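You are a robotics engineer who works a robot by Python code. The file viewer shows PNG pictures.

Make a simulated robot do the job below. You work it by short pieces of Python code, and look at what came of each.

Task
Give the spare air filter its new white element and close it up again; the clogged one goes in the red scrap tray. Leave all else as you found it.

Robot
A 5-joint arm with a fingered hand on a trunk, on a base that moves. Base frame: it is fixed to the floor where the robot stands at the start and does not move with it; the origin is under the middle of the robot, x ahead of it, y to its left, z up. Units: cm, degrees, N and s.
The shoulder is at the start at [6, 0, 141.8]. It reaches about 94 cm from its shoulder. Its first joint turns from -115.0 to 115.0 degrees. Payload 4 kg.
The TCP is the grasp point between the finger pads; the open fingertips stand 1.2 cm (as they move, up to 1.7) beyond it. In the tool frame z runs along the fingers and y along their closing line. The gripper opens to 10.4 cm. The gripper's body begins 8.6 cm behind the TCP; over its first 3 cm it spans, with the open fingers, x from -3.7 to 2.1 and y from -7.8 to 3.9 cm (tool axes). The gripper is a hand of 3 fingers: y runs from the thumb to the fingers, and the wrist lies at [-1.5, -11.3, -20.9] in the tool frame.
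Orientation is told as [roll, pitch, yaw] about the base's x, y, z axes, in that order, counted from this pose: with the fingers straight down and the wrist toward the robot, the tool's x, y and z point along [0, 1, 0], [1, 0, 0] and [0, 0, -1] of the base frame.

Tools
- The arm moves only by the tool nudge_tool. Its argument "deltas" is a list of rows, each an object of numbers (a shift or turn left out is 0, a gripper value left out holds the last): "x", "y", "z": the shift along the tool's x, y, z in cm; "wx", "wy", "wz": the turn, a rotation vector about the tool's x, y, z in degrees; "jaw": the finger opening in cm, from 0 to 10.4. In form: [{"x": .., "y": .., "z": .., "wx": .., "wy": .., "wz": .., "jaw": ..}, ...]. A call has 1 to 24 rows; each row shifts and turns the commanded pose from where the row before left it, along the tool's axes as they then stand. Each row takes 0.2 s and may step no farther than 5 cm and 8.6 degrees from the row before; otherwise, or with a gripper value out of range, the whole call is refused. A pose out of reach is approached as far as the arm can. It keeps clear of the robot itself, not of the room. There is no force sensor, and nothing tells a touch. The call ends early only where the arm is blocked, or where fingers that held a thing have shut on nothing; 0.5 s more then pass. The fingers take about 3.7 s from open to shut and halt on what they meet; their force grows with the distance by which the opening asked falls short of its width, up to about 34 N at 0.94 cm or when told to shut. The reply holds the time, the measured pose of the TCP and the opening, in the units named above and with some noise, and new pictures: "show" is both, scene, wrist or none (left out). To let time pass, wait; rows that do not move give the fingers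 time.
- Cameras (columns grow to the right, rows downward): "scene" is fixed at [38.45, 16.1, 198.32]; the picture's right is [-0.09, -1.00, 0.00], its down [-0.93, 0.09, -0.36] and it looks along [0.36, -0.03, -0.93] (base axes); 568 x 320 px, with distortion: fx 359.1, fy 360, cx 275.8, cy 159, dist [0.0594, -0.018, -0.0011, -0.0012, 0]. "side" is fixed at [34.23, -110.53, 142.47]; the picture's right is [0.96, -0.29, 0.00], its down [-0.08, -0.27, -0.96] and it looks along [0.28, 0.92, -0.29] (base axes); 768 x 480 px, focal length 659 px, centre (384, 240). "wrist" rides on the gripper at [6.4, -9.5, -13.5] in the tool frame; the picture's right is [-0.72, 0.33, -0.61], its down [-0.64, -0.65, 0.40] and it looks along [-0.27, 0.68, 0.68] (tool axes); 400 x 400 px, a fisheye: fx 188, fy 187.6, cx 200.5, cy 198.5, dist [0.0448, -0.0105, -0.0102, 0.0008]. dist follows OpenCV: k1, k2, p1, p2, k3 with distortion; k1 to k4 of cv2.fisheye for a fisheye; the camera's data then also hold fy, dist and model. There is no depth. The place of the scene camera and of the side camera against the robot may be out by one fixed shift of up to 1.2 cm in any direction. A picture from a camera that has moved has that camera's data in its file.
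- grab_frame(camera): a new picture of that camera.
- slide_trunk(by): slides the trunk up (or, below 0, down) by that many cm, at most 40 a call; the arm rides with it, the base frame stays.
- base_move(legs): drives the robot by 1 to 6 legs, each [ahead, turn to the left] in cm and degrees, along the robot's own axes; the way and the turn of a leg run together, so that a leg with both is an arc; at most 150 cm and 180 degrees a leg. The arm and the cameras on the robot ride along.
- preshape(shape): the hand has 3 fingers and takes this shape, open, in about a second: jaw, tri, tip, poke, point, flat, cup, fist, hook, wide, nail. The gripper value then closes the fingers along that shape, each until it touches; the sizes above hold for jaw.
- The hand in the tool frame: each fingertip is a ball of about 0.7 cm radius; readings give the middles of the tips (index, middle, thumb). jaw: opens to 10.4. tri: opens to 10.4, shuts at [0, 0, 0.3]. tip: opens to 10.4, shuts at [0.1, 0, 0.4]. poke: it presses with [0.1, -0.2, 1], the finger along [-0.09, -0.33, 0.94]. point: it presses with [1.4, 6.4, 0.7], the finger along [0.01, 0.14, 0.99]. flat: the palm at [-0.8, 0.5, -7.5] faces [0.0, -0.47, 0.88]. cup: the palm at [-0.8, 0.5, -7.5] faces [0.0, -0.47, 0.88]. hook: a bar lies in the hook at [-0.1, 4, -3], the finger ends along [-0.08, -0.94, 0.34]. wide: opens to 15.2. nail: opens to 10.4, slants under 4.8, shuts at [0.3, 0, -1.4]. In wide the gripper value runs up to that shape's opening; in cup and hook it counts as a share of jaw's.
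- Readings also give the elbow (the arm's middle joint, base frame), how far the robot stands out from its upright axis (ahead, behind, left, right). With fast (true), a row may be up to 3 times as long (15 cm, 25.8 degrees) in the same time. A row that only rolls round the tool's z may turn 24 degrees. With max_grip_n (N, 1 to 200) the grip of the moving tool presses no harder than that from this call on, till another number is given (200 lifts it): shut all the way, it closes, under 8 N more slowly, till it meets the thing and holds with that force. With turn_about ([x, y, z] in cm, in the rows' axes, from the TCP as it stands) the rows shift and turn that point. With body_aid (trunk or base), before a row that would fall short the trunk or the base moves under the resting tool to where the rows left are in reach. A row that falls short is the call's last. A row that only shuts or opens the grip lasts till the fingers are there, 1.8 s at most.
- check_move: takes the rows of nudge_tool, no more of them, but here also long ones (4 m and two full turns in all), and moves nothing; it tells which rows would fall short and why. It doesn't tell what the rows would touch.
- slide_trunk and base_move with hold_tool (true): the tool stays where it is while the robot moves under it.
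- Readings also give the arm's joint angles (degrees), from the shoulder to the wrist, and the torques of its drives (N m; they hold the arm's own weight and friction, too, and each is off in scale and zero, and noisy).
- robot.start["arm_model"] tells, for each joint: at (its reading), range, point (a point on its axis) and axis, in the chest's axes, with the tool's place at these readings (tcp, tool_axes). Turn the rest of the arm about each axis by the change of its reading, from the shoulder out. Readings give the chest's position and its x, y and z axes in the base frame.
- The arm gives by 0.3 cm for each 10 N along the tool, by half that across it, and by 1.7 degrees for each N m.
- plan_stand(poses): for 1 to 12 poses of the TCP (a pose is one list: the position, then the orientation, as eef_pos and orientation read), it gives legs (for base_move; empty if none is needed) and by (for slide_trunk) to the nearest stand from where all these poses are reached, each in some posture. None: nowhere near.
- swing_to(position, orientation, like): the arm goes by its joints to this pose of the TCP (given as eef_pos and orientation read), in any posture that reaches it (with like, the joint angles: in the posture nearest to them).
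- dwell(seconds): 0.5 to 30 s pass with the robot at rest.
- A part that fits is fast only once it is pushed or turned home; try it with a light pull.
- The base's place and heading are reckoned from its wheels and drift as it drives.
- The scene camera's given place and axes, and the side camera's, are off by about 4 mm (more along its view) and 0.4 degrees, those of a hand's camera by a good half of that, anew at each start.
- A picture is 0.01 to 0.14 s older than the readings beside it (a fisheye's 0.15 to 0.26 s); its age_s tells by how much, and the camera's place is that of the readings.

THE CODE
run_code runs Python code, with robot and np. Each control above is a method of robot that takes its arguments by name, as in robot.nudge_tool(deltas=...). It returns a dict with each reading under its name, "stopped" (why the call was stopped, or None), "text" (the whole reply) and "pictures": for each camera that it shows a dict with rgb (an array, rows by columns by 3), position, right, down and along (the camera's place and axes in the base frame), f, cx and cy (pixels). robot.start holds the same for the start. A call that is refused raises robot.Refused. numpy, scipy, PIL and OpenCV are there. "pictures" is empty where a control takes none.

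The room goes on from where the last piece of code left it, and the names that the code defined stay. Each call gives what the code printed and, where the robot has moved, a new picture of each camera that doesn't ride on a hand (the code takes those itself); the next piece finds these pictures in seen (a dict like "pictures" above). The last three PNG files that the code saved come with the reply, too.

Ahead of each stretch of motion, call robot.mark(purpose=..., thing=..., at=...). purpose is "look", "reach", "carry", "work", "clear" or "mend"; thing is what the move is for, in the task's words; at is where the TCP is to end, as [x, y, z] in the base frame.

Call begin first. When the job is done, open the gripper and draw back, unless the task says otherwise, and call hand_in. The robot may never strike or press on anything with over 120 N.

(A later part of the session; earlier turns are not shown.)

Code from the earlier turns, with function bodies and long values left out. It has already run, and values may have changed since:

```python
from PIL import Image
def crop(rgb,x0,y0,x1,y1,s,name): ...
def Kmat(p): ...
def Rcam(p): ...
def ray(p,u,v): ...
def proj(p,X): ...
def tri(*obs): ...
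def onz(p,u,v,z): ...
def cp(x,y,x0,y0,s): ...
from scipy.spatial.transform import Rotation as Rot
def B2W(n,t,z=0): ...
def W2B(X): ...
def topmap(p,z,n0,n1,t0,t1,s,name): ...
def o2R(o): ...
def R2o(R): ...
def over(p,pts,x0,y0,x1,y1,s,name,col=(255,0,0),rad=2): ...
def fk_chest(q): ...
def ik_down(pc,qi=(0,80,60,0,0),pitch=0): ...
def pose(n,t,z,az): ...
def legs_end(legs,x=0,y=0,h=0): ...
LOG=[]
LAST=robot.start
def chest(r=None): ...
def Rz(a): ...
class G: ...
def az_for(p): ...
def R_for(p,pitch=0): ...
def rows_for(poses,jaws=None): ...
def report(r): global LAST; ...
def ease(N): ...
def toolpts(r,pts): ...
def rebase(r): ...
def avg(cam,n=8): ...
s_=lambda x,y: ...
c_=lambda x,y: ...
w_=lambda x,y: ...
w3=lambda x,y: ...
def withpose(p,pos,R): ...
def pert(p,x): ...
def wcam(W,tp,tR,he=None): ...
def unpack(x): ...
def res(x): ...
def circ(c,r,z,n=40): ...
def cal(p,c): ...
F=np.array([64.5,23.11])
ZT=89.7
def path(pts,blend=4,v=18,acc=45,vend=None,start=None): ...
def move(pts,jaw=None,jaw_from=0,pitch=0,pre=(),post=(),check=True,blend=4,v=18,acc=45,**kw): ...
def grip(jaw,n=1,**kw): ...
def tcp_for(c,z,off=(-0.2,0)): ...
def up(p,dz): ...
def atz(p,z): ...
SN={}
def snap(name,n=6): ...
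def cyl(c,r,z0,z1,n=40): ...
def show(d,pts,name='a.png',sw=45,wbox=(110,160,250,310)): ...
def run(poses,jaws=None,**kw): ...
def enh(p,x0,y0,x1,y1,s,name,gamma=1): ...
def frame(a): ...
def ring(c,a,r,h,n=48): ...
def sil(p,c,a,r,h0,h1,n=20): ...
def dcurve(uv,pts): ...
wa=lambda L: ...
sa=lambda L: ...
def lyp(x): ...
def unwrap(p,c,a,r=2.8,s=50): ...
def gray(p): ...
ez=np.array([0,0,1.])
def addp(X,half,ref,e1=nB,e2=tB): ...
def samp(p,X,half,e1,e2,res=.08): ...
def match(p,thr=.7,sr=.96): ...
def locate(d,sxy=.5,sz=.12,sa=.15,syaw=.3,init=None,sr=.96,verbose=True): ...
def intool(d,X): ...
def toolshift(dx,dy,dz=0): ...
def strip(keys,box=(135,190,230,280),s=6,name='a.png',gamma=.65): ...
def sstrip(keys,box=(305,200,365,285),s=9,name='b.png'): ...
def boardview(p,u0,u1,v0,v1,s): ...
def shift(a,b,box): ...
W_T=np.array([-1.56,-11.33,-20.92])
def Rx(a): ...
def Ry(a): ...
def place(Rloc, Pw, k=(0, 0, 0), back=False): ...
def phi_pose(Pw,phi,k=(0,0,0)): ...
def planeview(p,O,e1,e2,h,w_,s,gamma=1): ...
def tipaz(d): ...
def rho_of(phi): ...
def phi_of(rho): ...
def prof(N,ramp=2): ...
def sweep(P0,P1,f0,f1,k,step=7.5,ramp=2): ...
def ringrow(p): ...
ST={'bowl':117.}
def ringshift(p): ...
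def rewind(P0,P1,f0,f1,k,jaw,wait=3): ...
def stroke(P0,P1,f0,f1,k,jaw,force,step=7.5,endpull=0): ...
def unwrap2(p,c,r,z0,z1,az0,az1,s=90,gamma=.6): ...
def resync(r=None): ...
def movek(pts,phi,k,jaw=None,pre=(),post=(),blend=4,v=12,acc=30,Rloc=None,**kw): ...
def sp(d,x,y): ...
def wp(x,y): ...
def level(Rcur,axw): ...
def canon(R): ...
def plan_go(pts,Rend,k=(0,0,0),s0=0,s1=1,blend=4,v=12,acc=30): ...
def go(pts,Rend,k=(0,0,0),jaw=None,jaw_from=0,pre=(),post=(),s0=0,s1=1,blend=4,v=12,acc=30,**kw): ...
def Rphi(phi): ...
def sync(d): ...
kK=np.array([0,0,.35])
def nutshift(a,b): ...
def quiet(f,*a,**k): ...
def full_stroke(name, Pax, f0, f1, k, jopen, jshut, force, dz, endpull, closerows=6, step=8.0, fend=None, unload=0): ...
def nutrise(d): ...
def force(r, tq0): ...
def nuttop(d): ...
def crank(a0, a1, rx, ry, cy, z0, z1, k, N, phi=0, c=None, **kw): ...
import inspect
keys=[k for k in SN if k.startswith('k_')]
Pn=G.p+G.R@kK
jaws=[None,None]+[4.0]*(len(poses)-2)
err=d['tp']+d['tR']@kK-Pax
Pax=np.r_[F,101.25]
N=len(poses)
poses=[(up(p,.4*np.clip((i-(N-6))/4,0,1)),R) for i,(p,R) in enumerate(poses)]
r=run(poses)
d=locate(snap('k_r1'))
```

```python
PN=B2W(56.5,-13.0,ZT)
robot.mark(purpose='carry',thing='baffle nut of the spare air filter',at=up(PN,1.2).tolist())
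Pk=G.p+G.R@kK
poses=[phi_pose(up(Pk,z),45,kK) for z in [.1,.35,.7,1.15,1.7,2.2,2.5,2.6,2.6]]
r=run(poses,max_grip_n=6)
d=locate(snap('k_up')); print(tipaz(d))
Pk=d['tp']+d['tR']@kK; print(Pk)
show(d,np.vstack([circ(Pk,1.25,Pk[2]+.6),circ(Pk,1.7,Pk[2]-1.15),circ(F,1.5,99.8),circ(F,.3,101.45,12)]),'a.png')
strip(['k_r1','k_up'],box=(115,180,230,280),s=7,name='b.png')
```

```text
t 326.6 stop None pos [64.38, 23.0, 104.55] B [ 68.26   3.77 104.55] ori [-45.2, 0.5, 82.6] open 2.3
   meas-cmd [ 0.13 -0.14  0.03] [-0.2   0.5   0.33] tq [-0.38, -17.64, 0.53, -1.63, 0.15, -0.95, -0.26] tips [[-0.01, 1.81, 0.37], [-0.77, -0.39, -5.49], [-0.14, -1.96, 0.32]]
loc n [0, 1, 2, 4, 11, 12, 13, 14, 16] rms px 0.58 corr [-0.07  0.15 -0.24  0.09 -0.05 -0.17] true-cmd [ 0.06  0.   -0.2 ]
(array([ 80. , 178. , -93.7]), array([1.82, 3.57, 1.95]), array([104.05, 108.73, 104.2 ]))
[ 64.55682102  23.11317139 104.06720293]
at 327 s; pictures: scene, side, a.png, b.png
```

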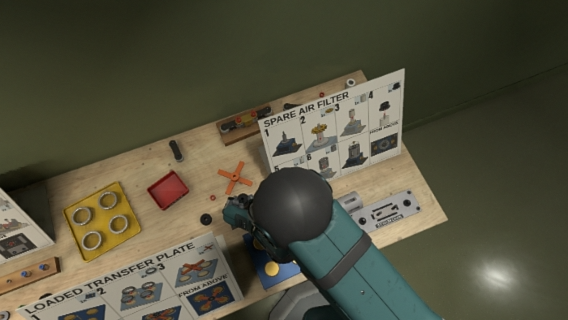

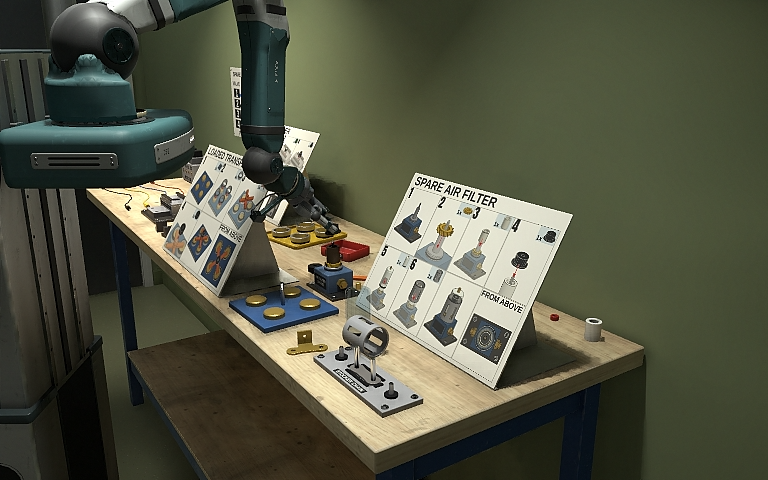

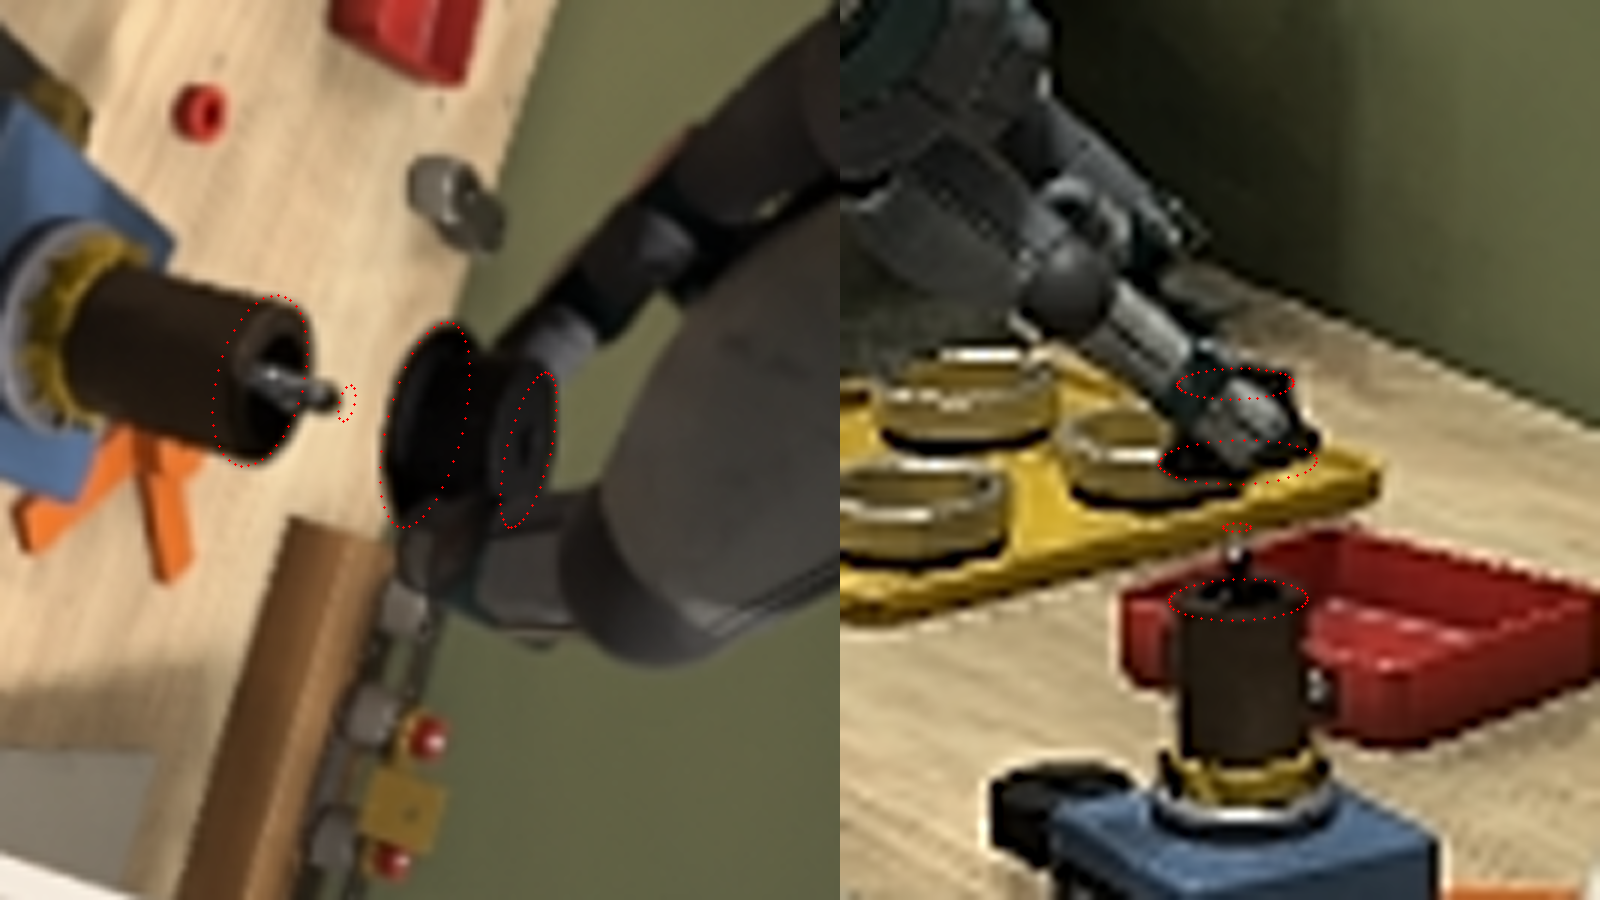

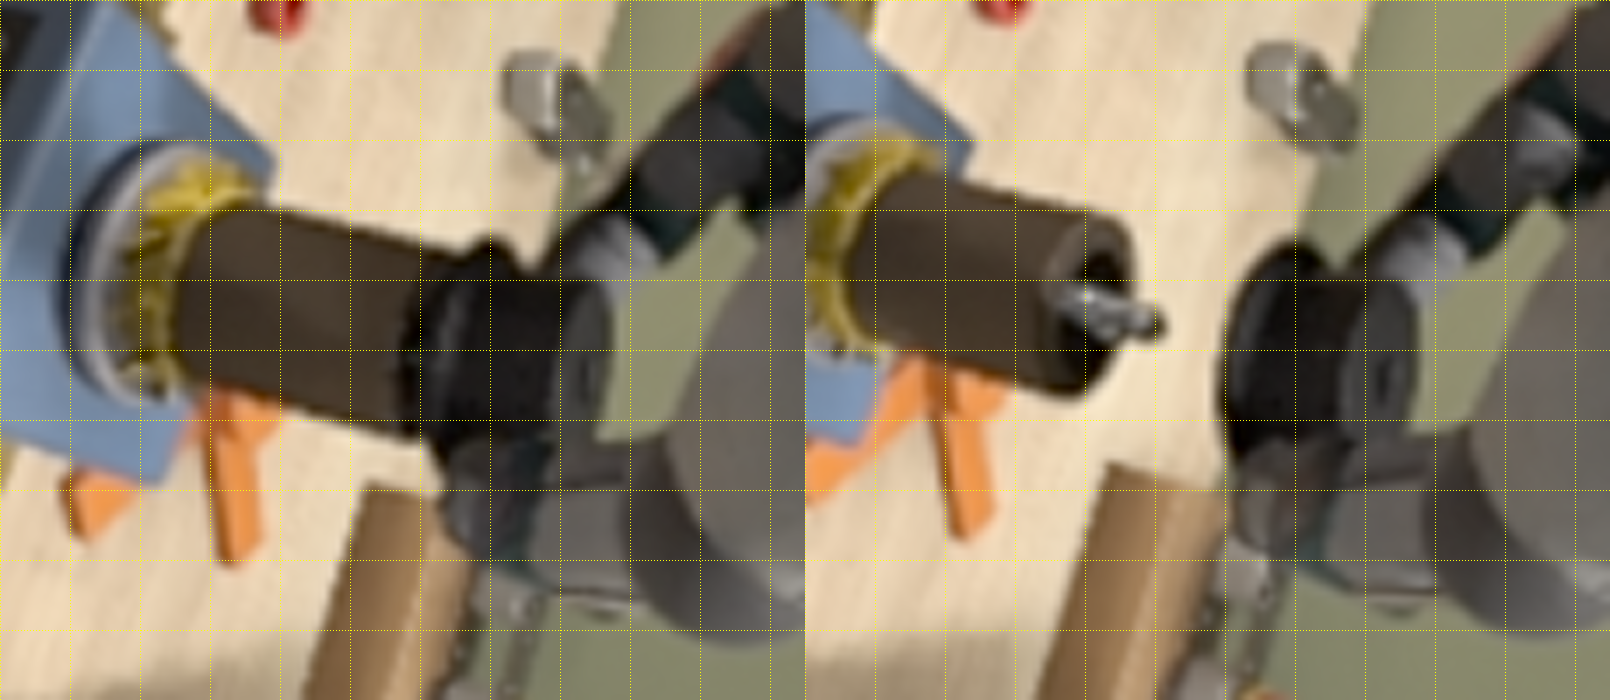

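```python
def nutpts(c,a): return np.vstack([ring(c,a,1.25,.6,30),ring(c,a,1.7,-.8,40),ring(c,a,1.7,-1.15,40),ring(c,a,.32,.6,8)])
ims=[]
for tl in [0,5,10]:
    a=Rot.from_rotvec(d['tR'][:,1]*np.radians(-tl)).apply(ez)
    W=dict(d['W']); W['rgb']=np.clip((W['f32']/255)**.55*255,0,255).astype(np.uint8)
    A=over(W,nutpts(Pk,a),160,200,220,265,9,None,rad=1); u,v=proj(d['S'],Pk)[0].astype(int)
    Bq=over(d['S'],nutpts(Pk,a),u-15,v-10,u+15,v+14,18,None,rad=1); ims.append(np.vstack([A,Bq])); print(a)
Image.fromarray(np.hstack(ims)).save('a.png')
p_,R_=phi_pose(up(PN,1.2),40,kK)
for nm,q in dict(cam=[9,-12.5,-16.5],cam2=[8,-9.5,-12],wrist=W_T,idx=[0,3.4,.4],th=[0,-3.5,.3],knuck=[0,5.5,-5],knuck2=[2.4,4,-8],k3=[-2.8,4,-8],thb=[0,-6.8,-7]).items(): print(nm,W2B(p_+R_@np.array(q)))
```

```text
[0. 0. 1.]
[-0.0863975   0.01145516  0.99619489]
[-0.17214451  0.02277005  0.98480851]
cam [35.19 -8.94 98.02]
cam2 [39.89 -9.48 95.22]
wrist [ 39.68 -11.9  108.2 ]
idx [ 58.97 -10.66  90.86]
th [ 53.96 -15.41  90.94]
knuck [58.07 -6.71 95.  ]
knuck2 [54.37 -5.04 95.75]
k3 [57.14 -7.9  99.1 ]
thb [ 48.33 -14.33  96.53]
at 327 s; pictures: a.png
```

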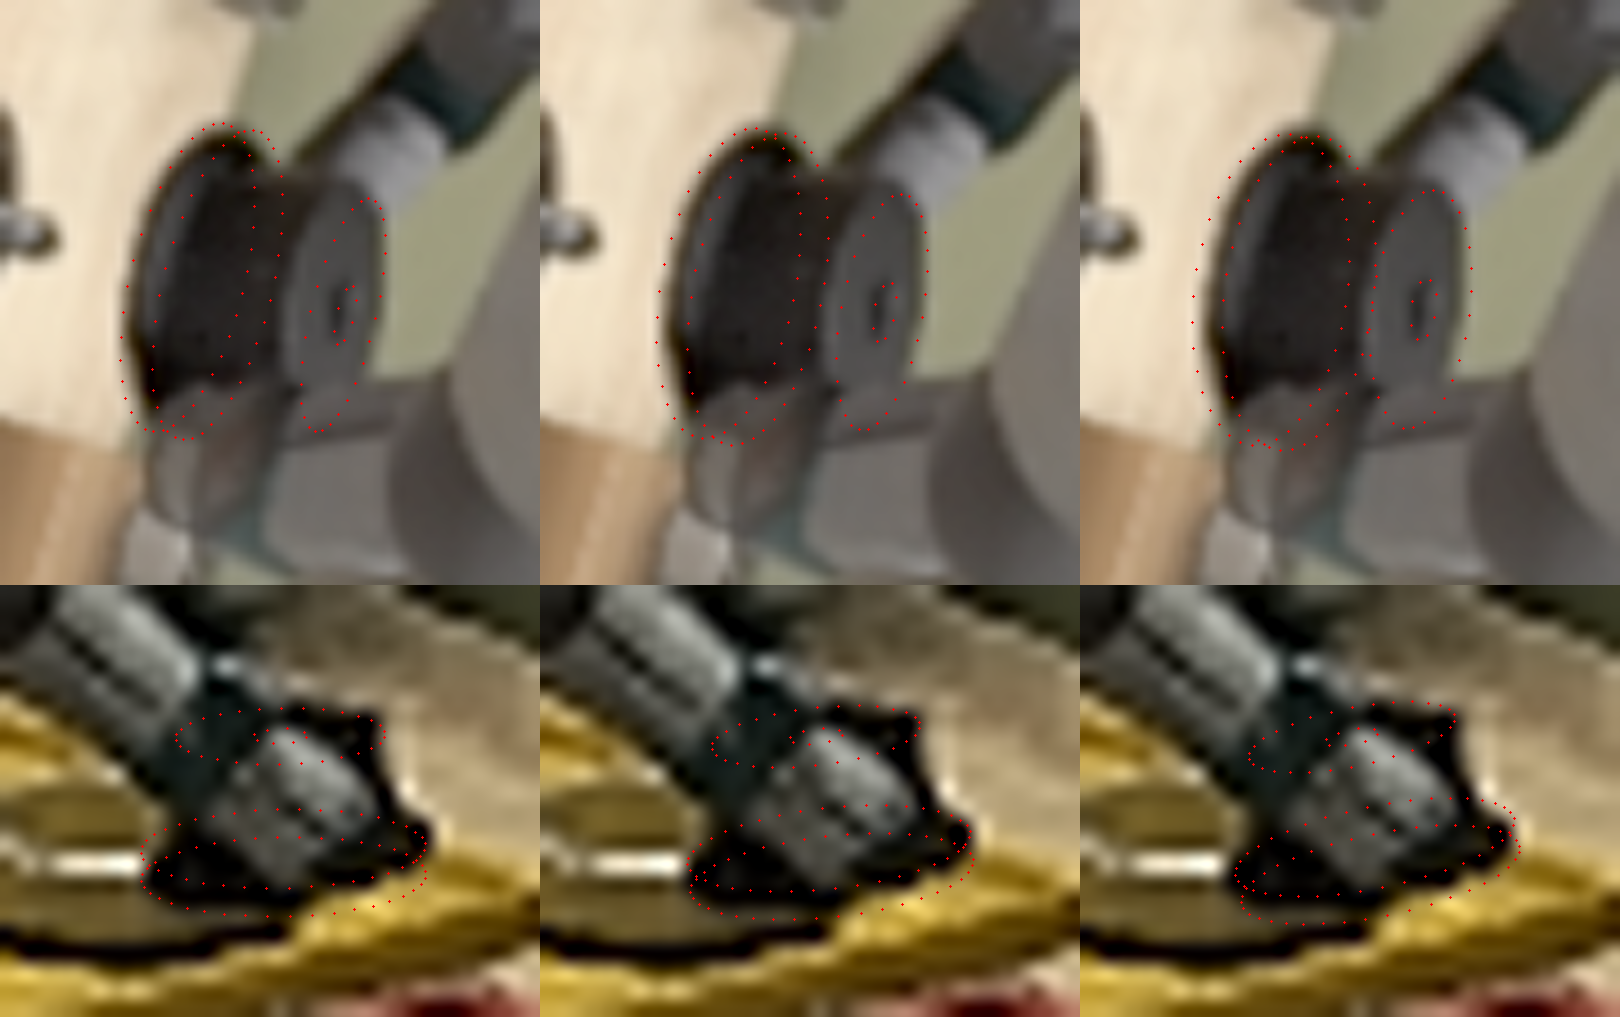

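```python
r=go([B2W(60,-9,104.3),B2W(56.5,-13,99),up(PN,1.45)],phi_pose(PN,35,kK)[1],kK,blend=5,v=10,acc=22,post=[None])
d=locate(snap('k_park0')); Pk=d['tp']+d['tR']@kK; print(Pk,W2B(Pk))
show(d,np.vstack([nutpts(Pk,ez),circ(Pk,1.7,ZT)]),'a.png')
strip(['k_up','k_park0'],box=(135,180,230,280),s=7,name='b.png')
```

```text
t 330.7 stop None pos [57.85, 3.45, 91.8] B [ 56.45 -13.12  91.8 ] ori [-35.2, 0.3, 57.0] open 2.5
   meas-cmd [ 0.15 -0.24  0.36] [-0.2   0.3   0.19] tq [-0.72, -15.23, 0.43, 2.04, 0.14, -0.97, -0.26] tips [[-0.01, 1.81, 0.37], [-0.77, -0.39, -5.49], [0.01, -1.97, 0.34]]
loc n [19] rms px 0.01 corr [-0.45  0.3  -0.03  0.01 -0.   -0.02] true-cmd [-0.3   0.06  0.34]
[57.56561627  3.63908545 91.48844665] [ 56.23 -12.86  91.49]
at 331 s; pictures: scene, side, a.png, b.png
```

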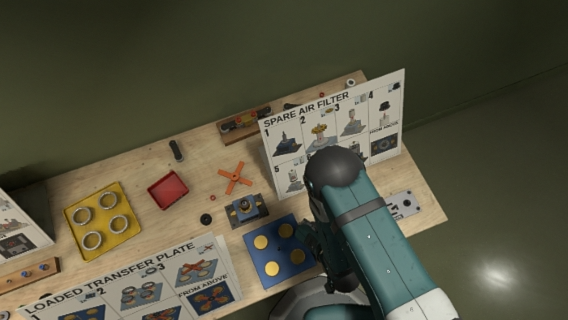

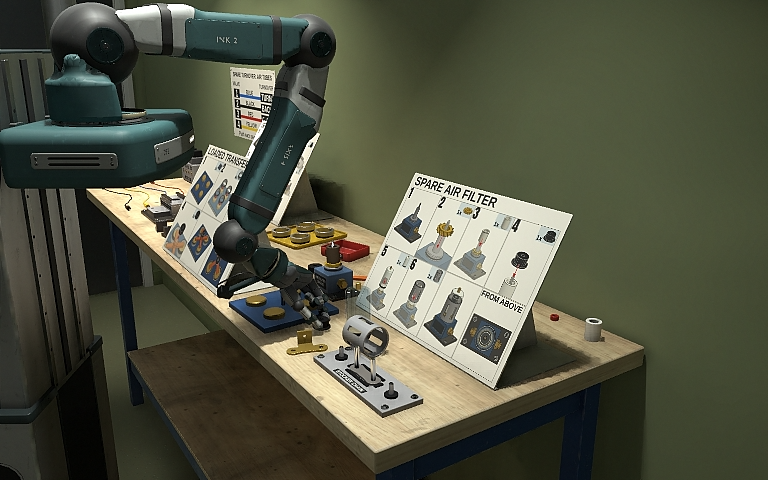

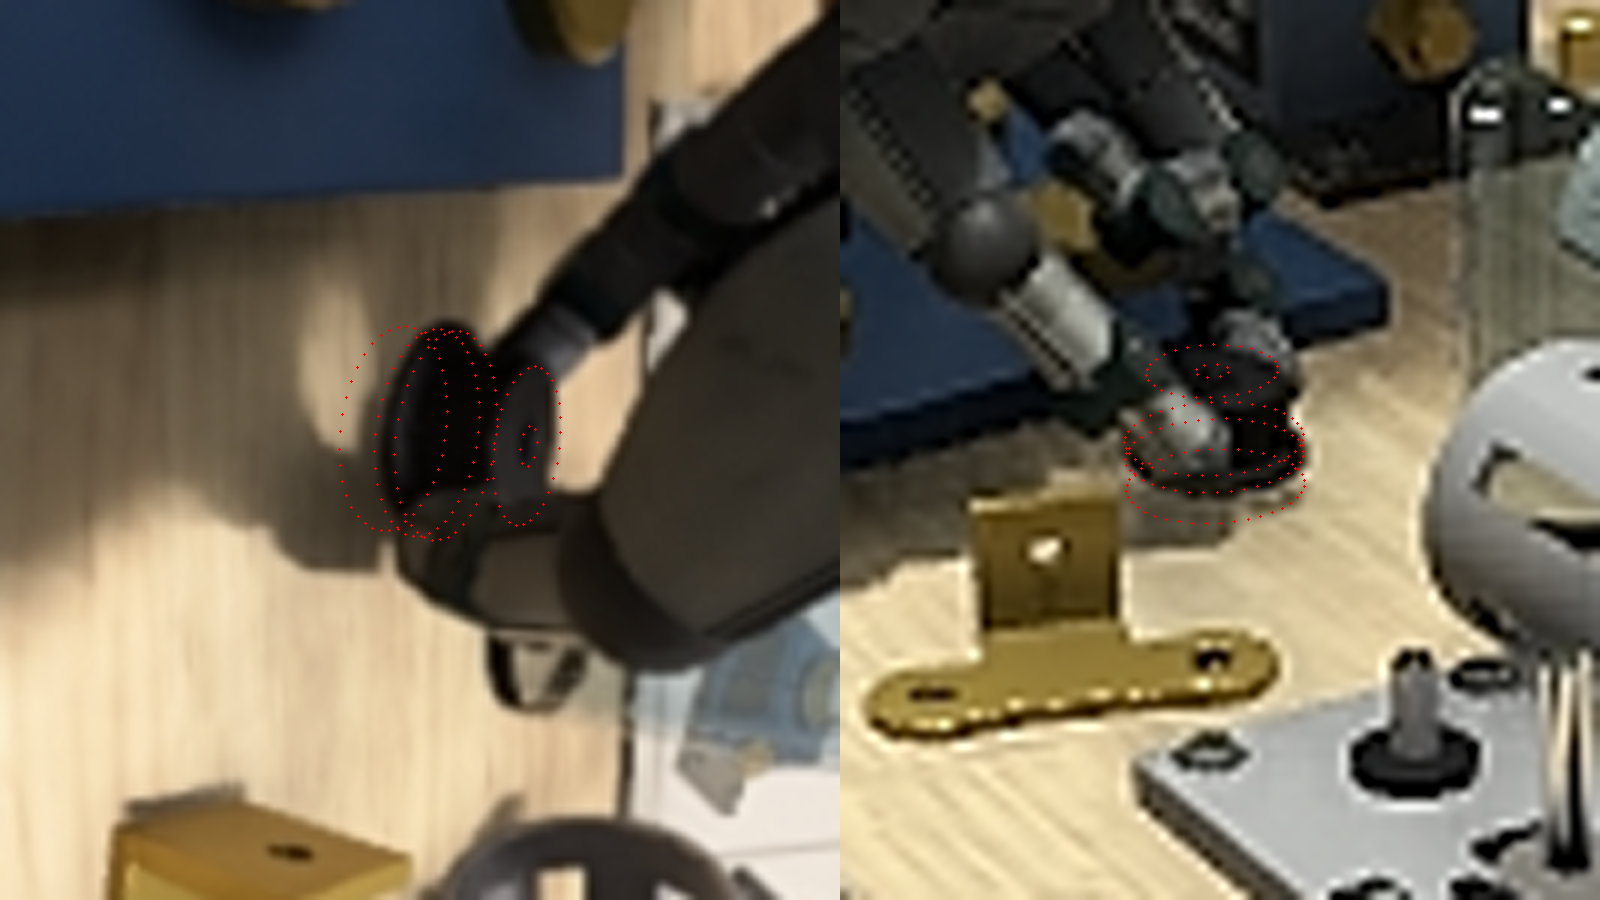

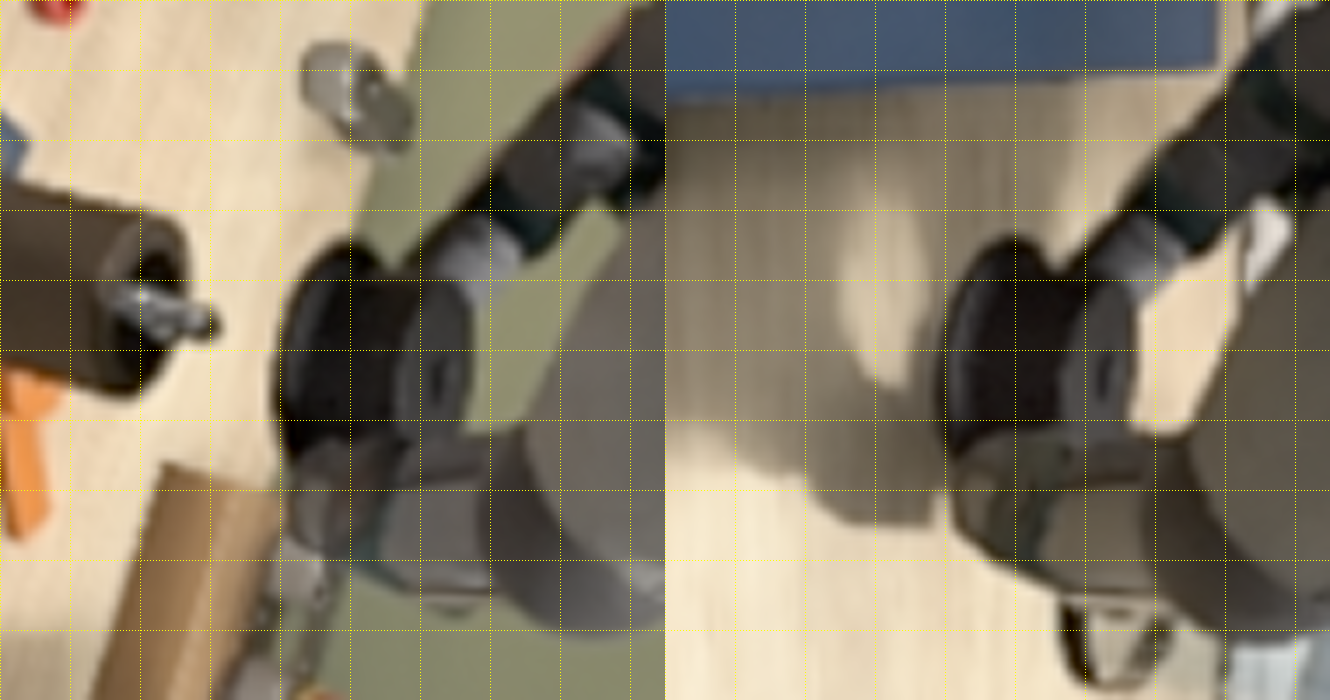

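```python
sync(d); Pk=G.p+G.R@kK
poses=[phi_pose(up(Pk,z),35,kK) for z in [-.25,-.52,-.68,-.72]]+[phi_pose(up(Pk,-.72),35,kK)]*5
r=run(poses,[None]*5+[4.4]*4)
d=locate(snap('k_park1'),init=d['x']); Pk=d['tp']+d['tR']@kK; print(Pk,W2B(Pk))
show(d,np.vstack([circ(Pk,1.25,ZT+1.55),circ(Pk,1.7,ZT)]),'a.png')
strip(['k_park0','k_park1'],box=(135,180,230,280),s=7,name='b.png')
```

```text
t 333.8 stop None pos [57.83, 3.64, 91.16] B [ 56.48 -12.93  91.16] ori [-35.3, 0.1, 57.1] open 3.64
   meas-cmd [ 0.43 -0.11  0.1 ] [-0.3   0.1   0.03] tq [-0.46, -13.91, 0.41, 1.62, 0.14, -0.27, -0.22] tips [[-0.01, 2.4, 0.32], [-0.88, -0.43, -5.42], [-0.1, -2.48, 0.26]]
loc n [2, 19] rms px 0.04 corr [-0.32  0.16 -0.07  0.01 -0.01 -0.13] true-cmd [0.12 0.05 0.04]
[57.68357704  3.68580999 90.80608117] [ 56.35 -12.85  90.81]
at 334 s; pictures: scene, side, a.png, b.png
```

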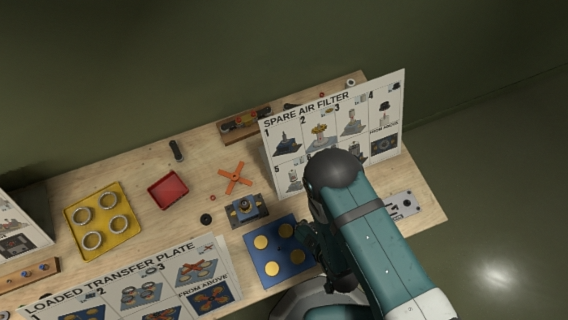

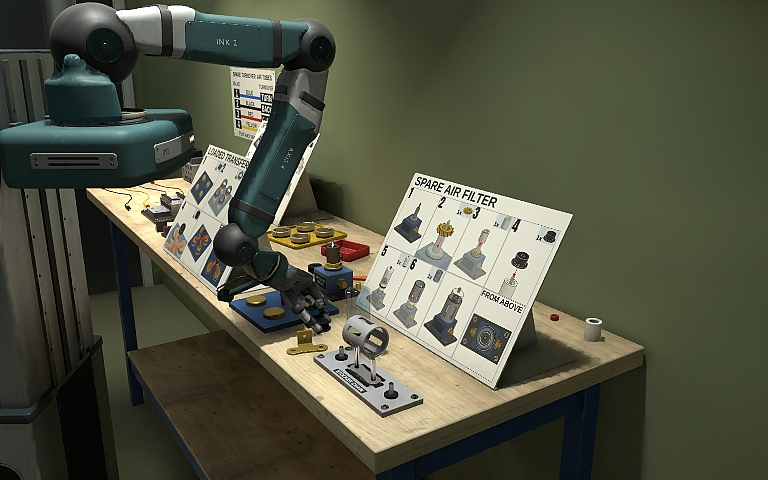

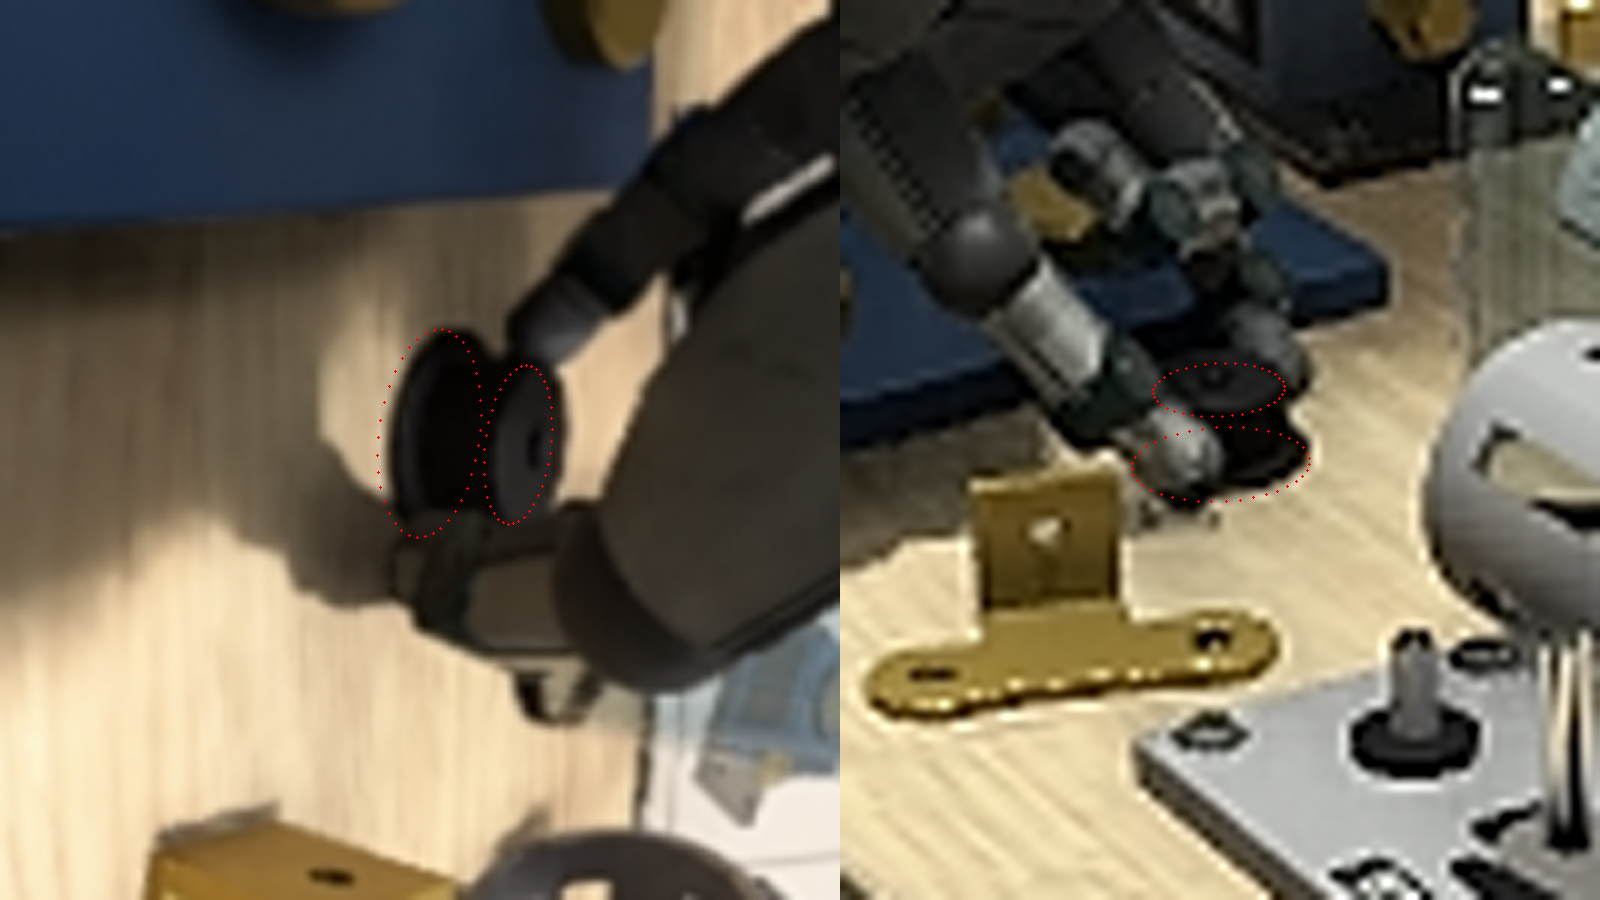

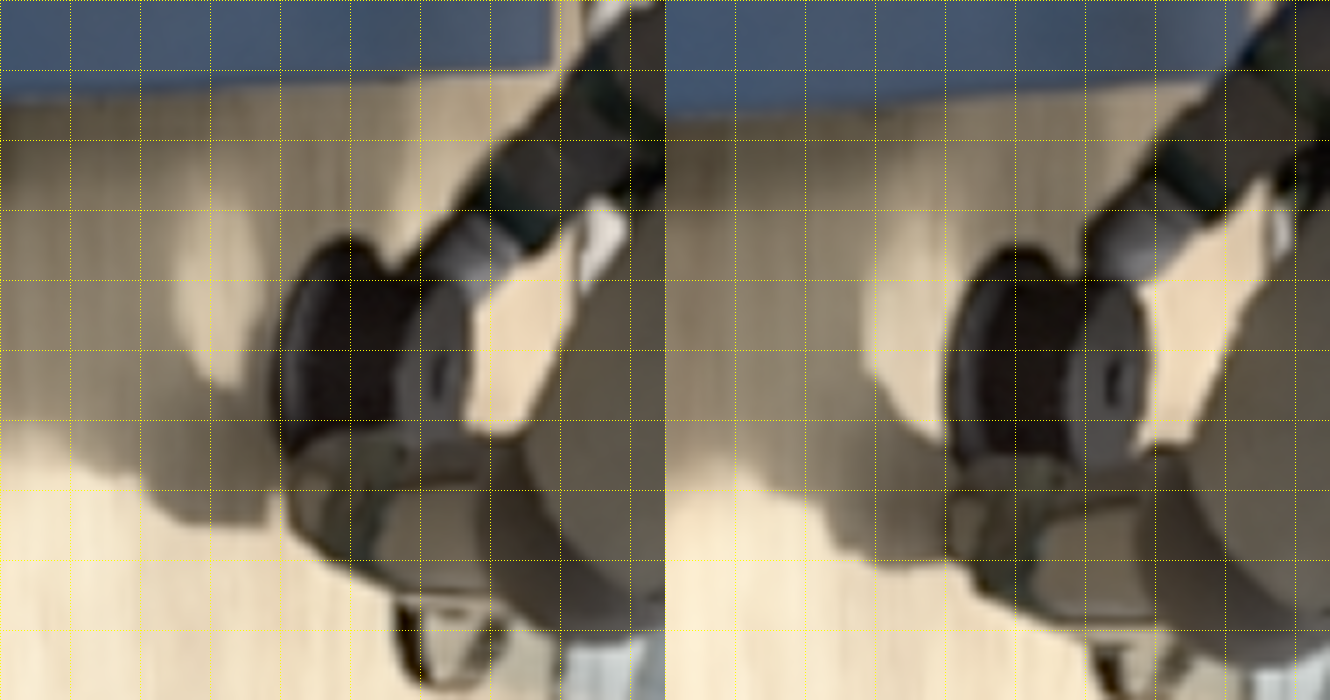

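```python
PNt=Pk.copy(); sync(d)
robot.mark(purpose='reach',thing='clogged element',at=[F[0],F[1],99.2])
r=go([up(Pk,9),B2W(62,-6,104),np.r_[F,104],np.r_[F,101.2]],phi_pose(np.r_[F,100],0,kK)[1],kK,jaw=4.6,pre=[4.6],post=[4.6],s0=.15,s1=.85,blend=5,v=15,acc=30,max_grip_n=20)
d=locate(snap('e_hover')); Pk=d['tp']+d['tR']@kK; print(Pk,Pk[:2]-F,tipaz(d))
show(d,np.vstack([circ(F,1.5,99.8),circ(F,1.5,96.3),circ(F,.3,101.3,12)]),'a.png')
crop(d['C']['rgb'],135,160,205,220,12,'b.png')
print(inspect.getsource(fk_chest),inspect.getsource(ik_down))
```

```text
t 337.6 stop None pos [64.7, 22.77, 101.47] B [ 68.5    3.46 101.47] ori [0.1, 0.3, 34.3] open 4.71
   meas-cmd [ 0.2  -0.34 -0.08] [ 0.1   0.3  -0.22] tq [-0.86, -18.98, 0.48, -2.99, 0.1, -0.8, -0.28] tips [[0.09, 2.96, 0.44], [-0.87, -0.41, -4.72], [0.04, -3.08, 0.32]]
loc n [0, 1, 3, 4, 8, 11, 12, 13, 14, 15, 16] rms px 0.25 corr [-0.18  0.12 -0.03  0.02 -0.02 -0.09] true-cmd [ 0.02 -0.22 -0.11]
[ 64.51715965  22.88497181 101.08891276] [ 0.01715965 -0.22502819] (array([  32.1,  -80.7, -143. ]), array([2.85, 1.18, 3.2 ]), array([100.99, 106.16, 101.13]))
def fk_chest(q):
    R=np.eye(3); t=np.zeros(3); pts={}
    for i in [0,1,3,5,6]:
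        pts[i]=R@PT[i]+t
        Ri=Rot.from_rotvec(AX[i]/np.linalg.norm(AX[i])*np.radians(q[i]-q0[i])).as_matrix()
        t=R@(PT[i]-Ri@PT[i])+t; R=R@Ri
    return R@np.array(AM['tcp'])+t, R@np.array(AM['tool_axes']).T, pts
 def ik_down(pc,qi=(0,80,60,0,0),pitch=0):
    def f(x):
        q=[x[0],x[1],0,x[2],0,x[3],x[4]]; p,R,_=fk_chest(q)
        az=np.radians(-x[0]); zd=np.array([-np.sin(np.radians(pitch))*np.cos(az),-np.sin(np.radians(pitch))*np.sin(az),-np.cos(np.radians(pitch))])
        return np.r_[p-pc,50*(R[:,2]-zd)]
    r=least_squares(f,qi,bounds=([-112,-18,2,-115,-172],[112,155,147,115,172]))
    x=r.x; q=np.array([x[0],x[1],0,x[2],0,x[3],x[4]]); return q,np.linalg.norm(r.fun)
at 338 s; pictures: scene, side, a.png, b.png
```

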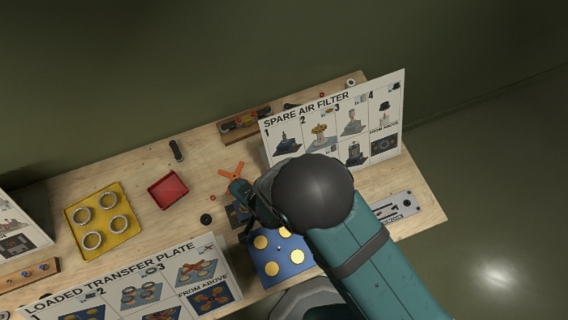

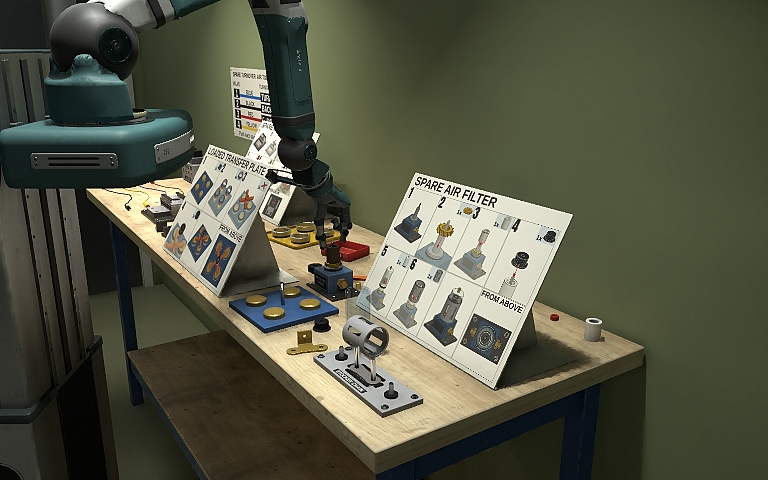

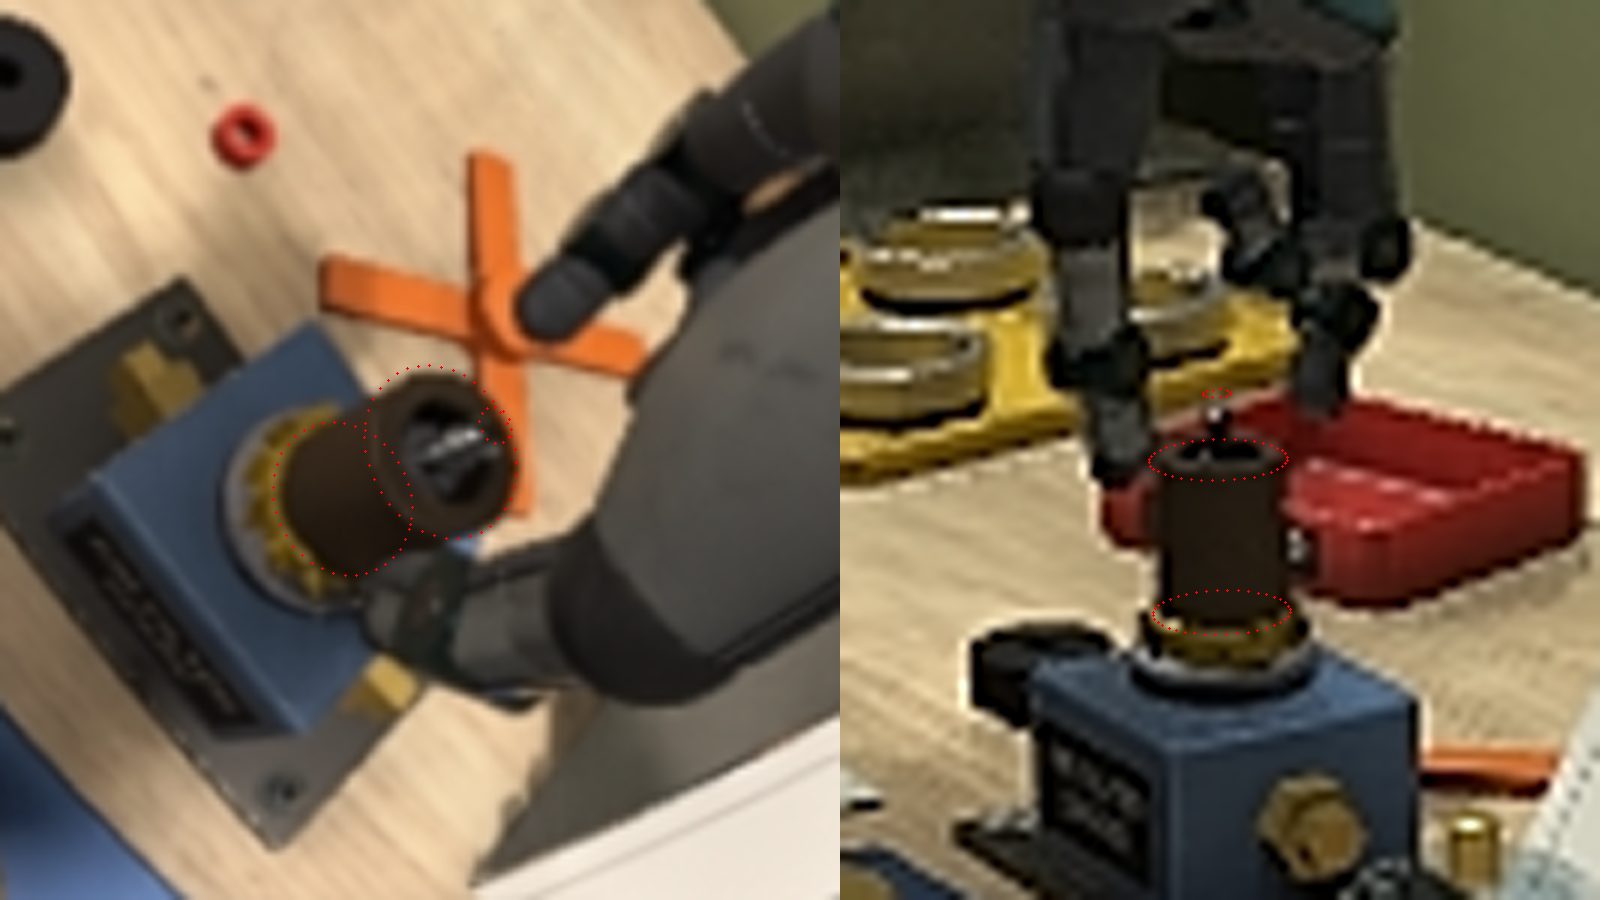

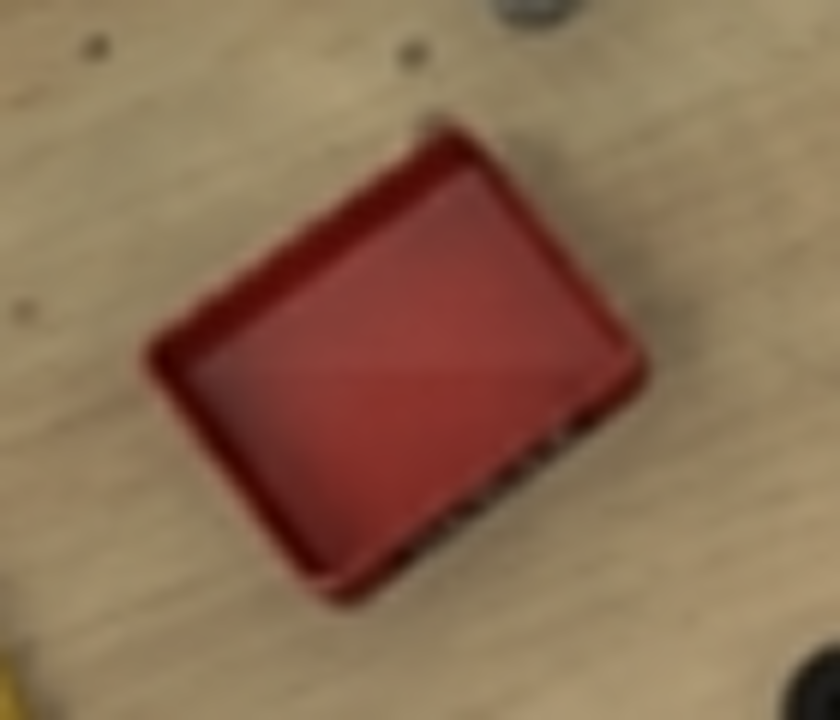

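```python
cs=np.array([onz(d['C'],135+(x+.5)/12-.5,160+(y+.5)/12-.5,92.0) for x,y in [(448,115),(652,355),(322,598),(135,358)]]); print(np.array([W2B(c) for c in cs]),W2B(cs.mean(0))); TRAY=cs
def armclear(Pw,pt):
    c,A=chest(LAST); q,e=ik_down(A.T@(np.array(Pw)-c)); p,R,pts=fk_chest(q); el=c+A@pts[3]; wr=c+A@pts[5]
    s=np.linspace(0,1,50)[:,None]; L=el+(wr-el)*s; dd=np.linalg.norm(L[:,None]-pt[None],axis=2); return round(e,2),dd.min().round(1),np.unravel_index(dd.argmin(),dd.shape),W2B(el),W2B(wr)
edge=np.array([B2W(60.5,t,116.3) for t in np.arange(12.9,30,1)])
for n,t in [(83.3,23.5),(82.8,22.2),(82.8,21.5)]: print(n,t,armclear(B2W(n,t,93.0),edge))
sync(d)
ZE=98.9
poses=[phi_pose(np.r_[F,z],0,kK) for z in [100.8,100.1,99.4,99.0,ZE]]
r=run(poses+poses[-1:]*8,[4.2,4.2,4.0,3.8,3.6]+[2.2]*8,max_grip_n=5)
d=locate(snap('e_grip')); Pk=d['tp']+d['tR']@kK; print(Pk,Pk[:2]-F,tipaz(d))
show(d,np.vstack([circ(F,1.5,99.8),circ(F,1.5,96.3)]),'a.png')
```

```text
[[88.91 20.95 92.  ]
 [80.71 17.91 92.  ]
 [77.72 27.31 92.  ]
 [85.51 30.05 92.  ]] [83.21 24.06 92.  ]
83.3 23.5 (np.float64(0.0), np.float64(8.3), (np.int64(33), np.int64(0)), array([ 51.28,   3.68, 138.  ]), array([ 74.17,  16.61, 113.93]))
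82.8 22.2 (np.float64(0.0), np.float64(8.4), (np.int64(34), np.int64(0)), array([ 51.58,   3.36, 139.25]), array([ 73.58,  15.43, 113.93]))
82.8 21.5 (np.float64(0.0), np.float64(8.5), (np.int64(35), np.int64(0)), array([ 51.75,   3.11, 139.62]), array([ 73.53,  14.81, 113.93]))
t 341.3 stop None pos [64.66, 23.13, 99.44] B [68.57  3.81 99.44] ori [-0.1, -0.1, 34.9] open 2.64
   meas-cmd [0.16 0.02 0.19] [-0.1  -0.1   0.38] tq [-0.44, -19.9, 0.39, -4.98, 0.15, -1.35, -0.21] tips [[-0.01, 1.81, 0.35], [-0.9, -0.3, -5.66], [0.0, -2.2, 0.22]]
loc n [0, 1, 3, 4, 8, 11, 12, 13, 14, 15, 16] rms px 0.31 corr [-0.11  0.05 -0.11  0.02  0.   -0.1 ] true-cmd [0.05 0.07 0.08]
[64.55557523 23.18151679 98.97793743] [0.05557523 0.07151679] (array([  35.3,  -69.8, -145.9]), array([1.9 , 0.89, 2.11]), array([ 98.98, 104.99,  99.1 ]))
at 341 s; pictures: scene, side, a.png
```

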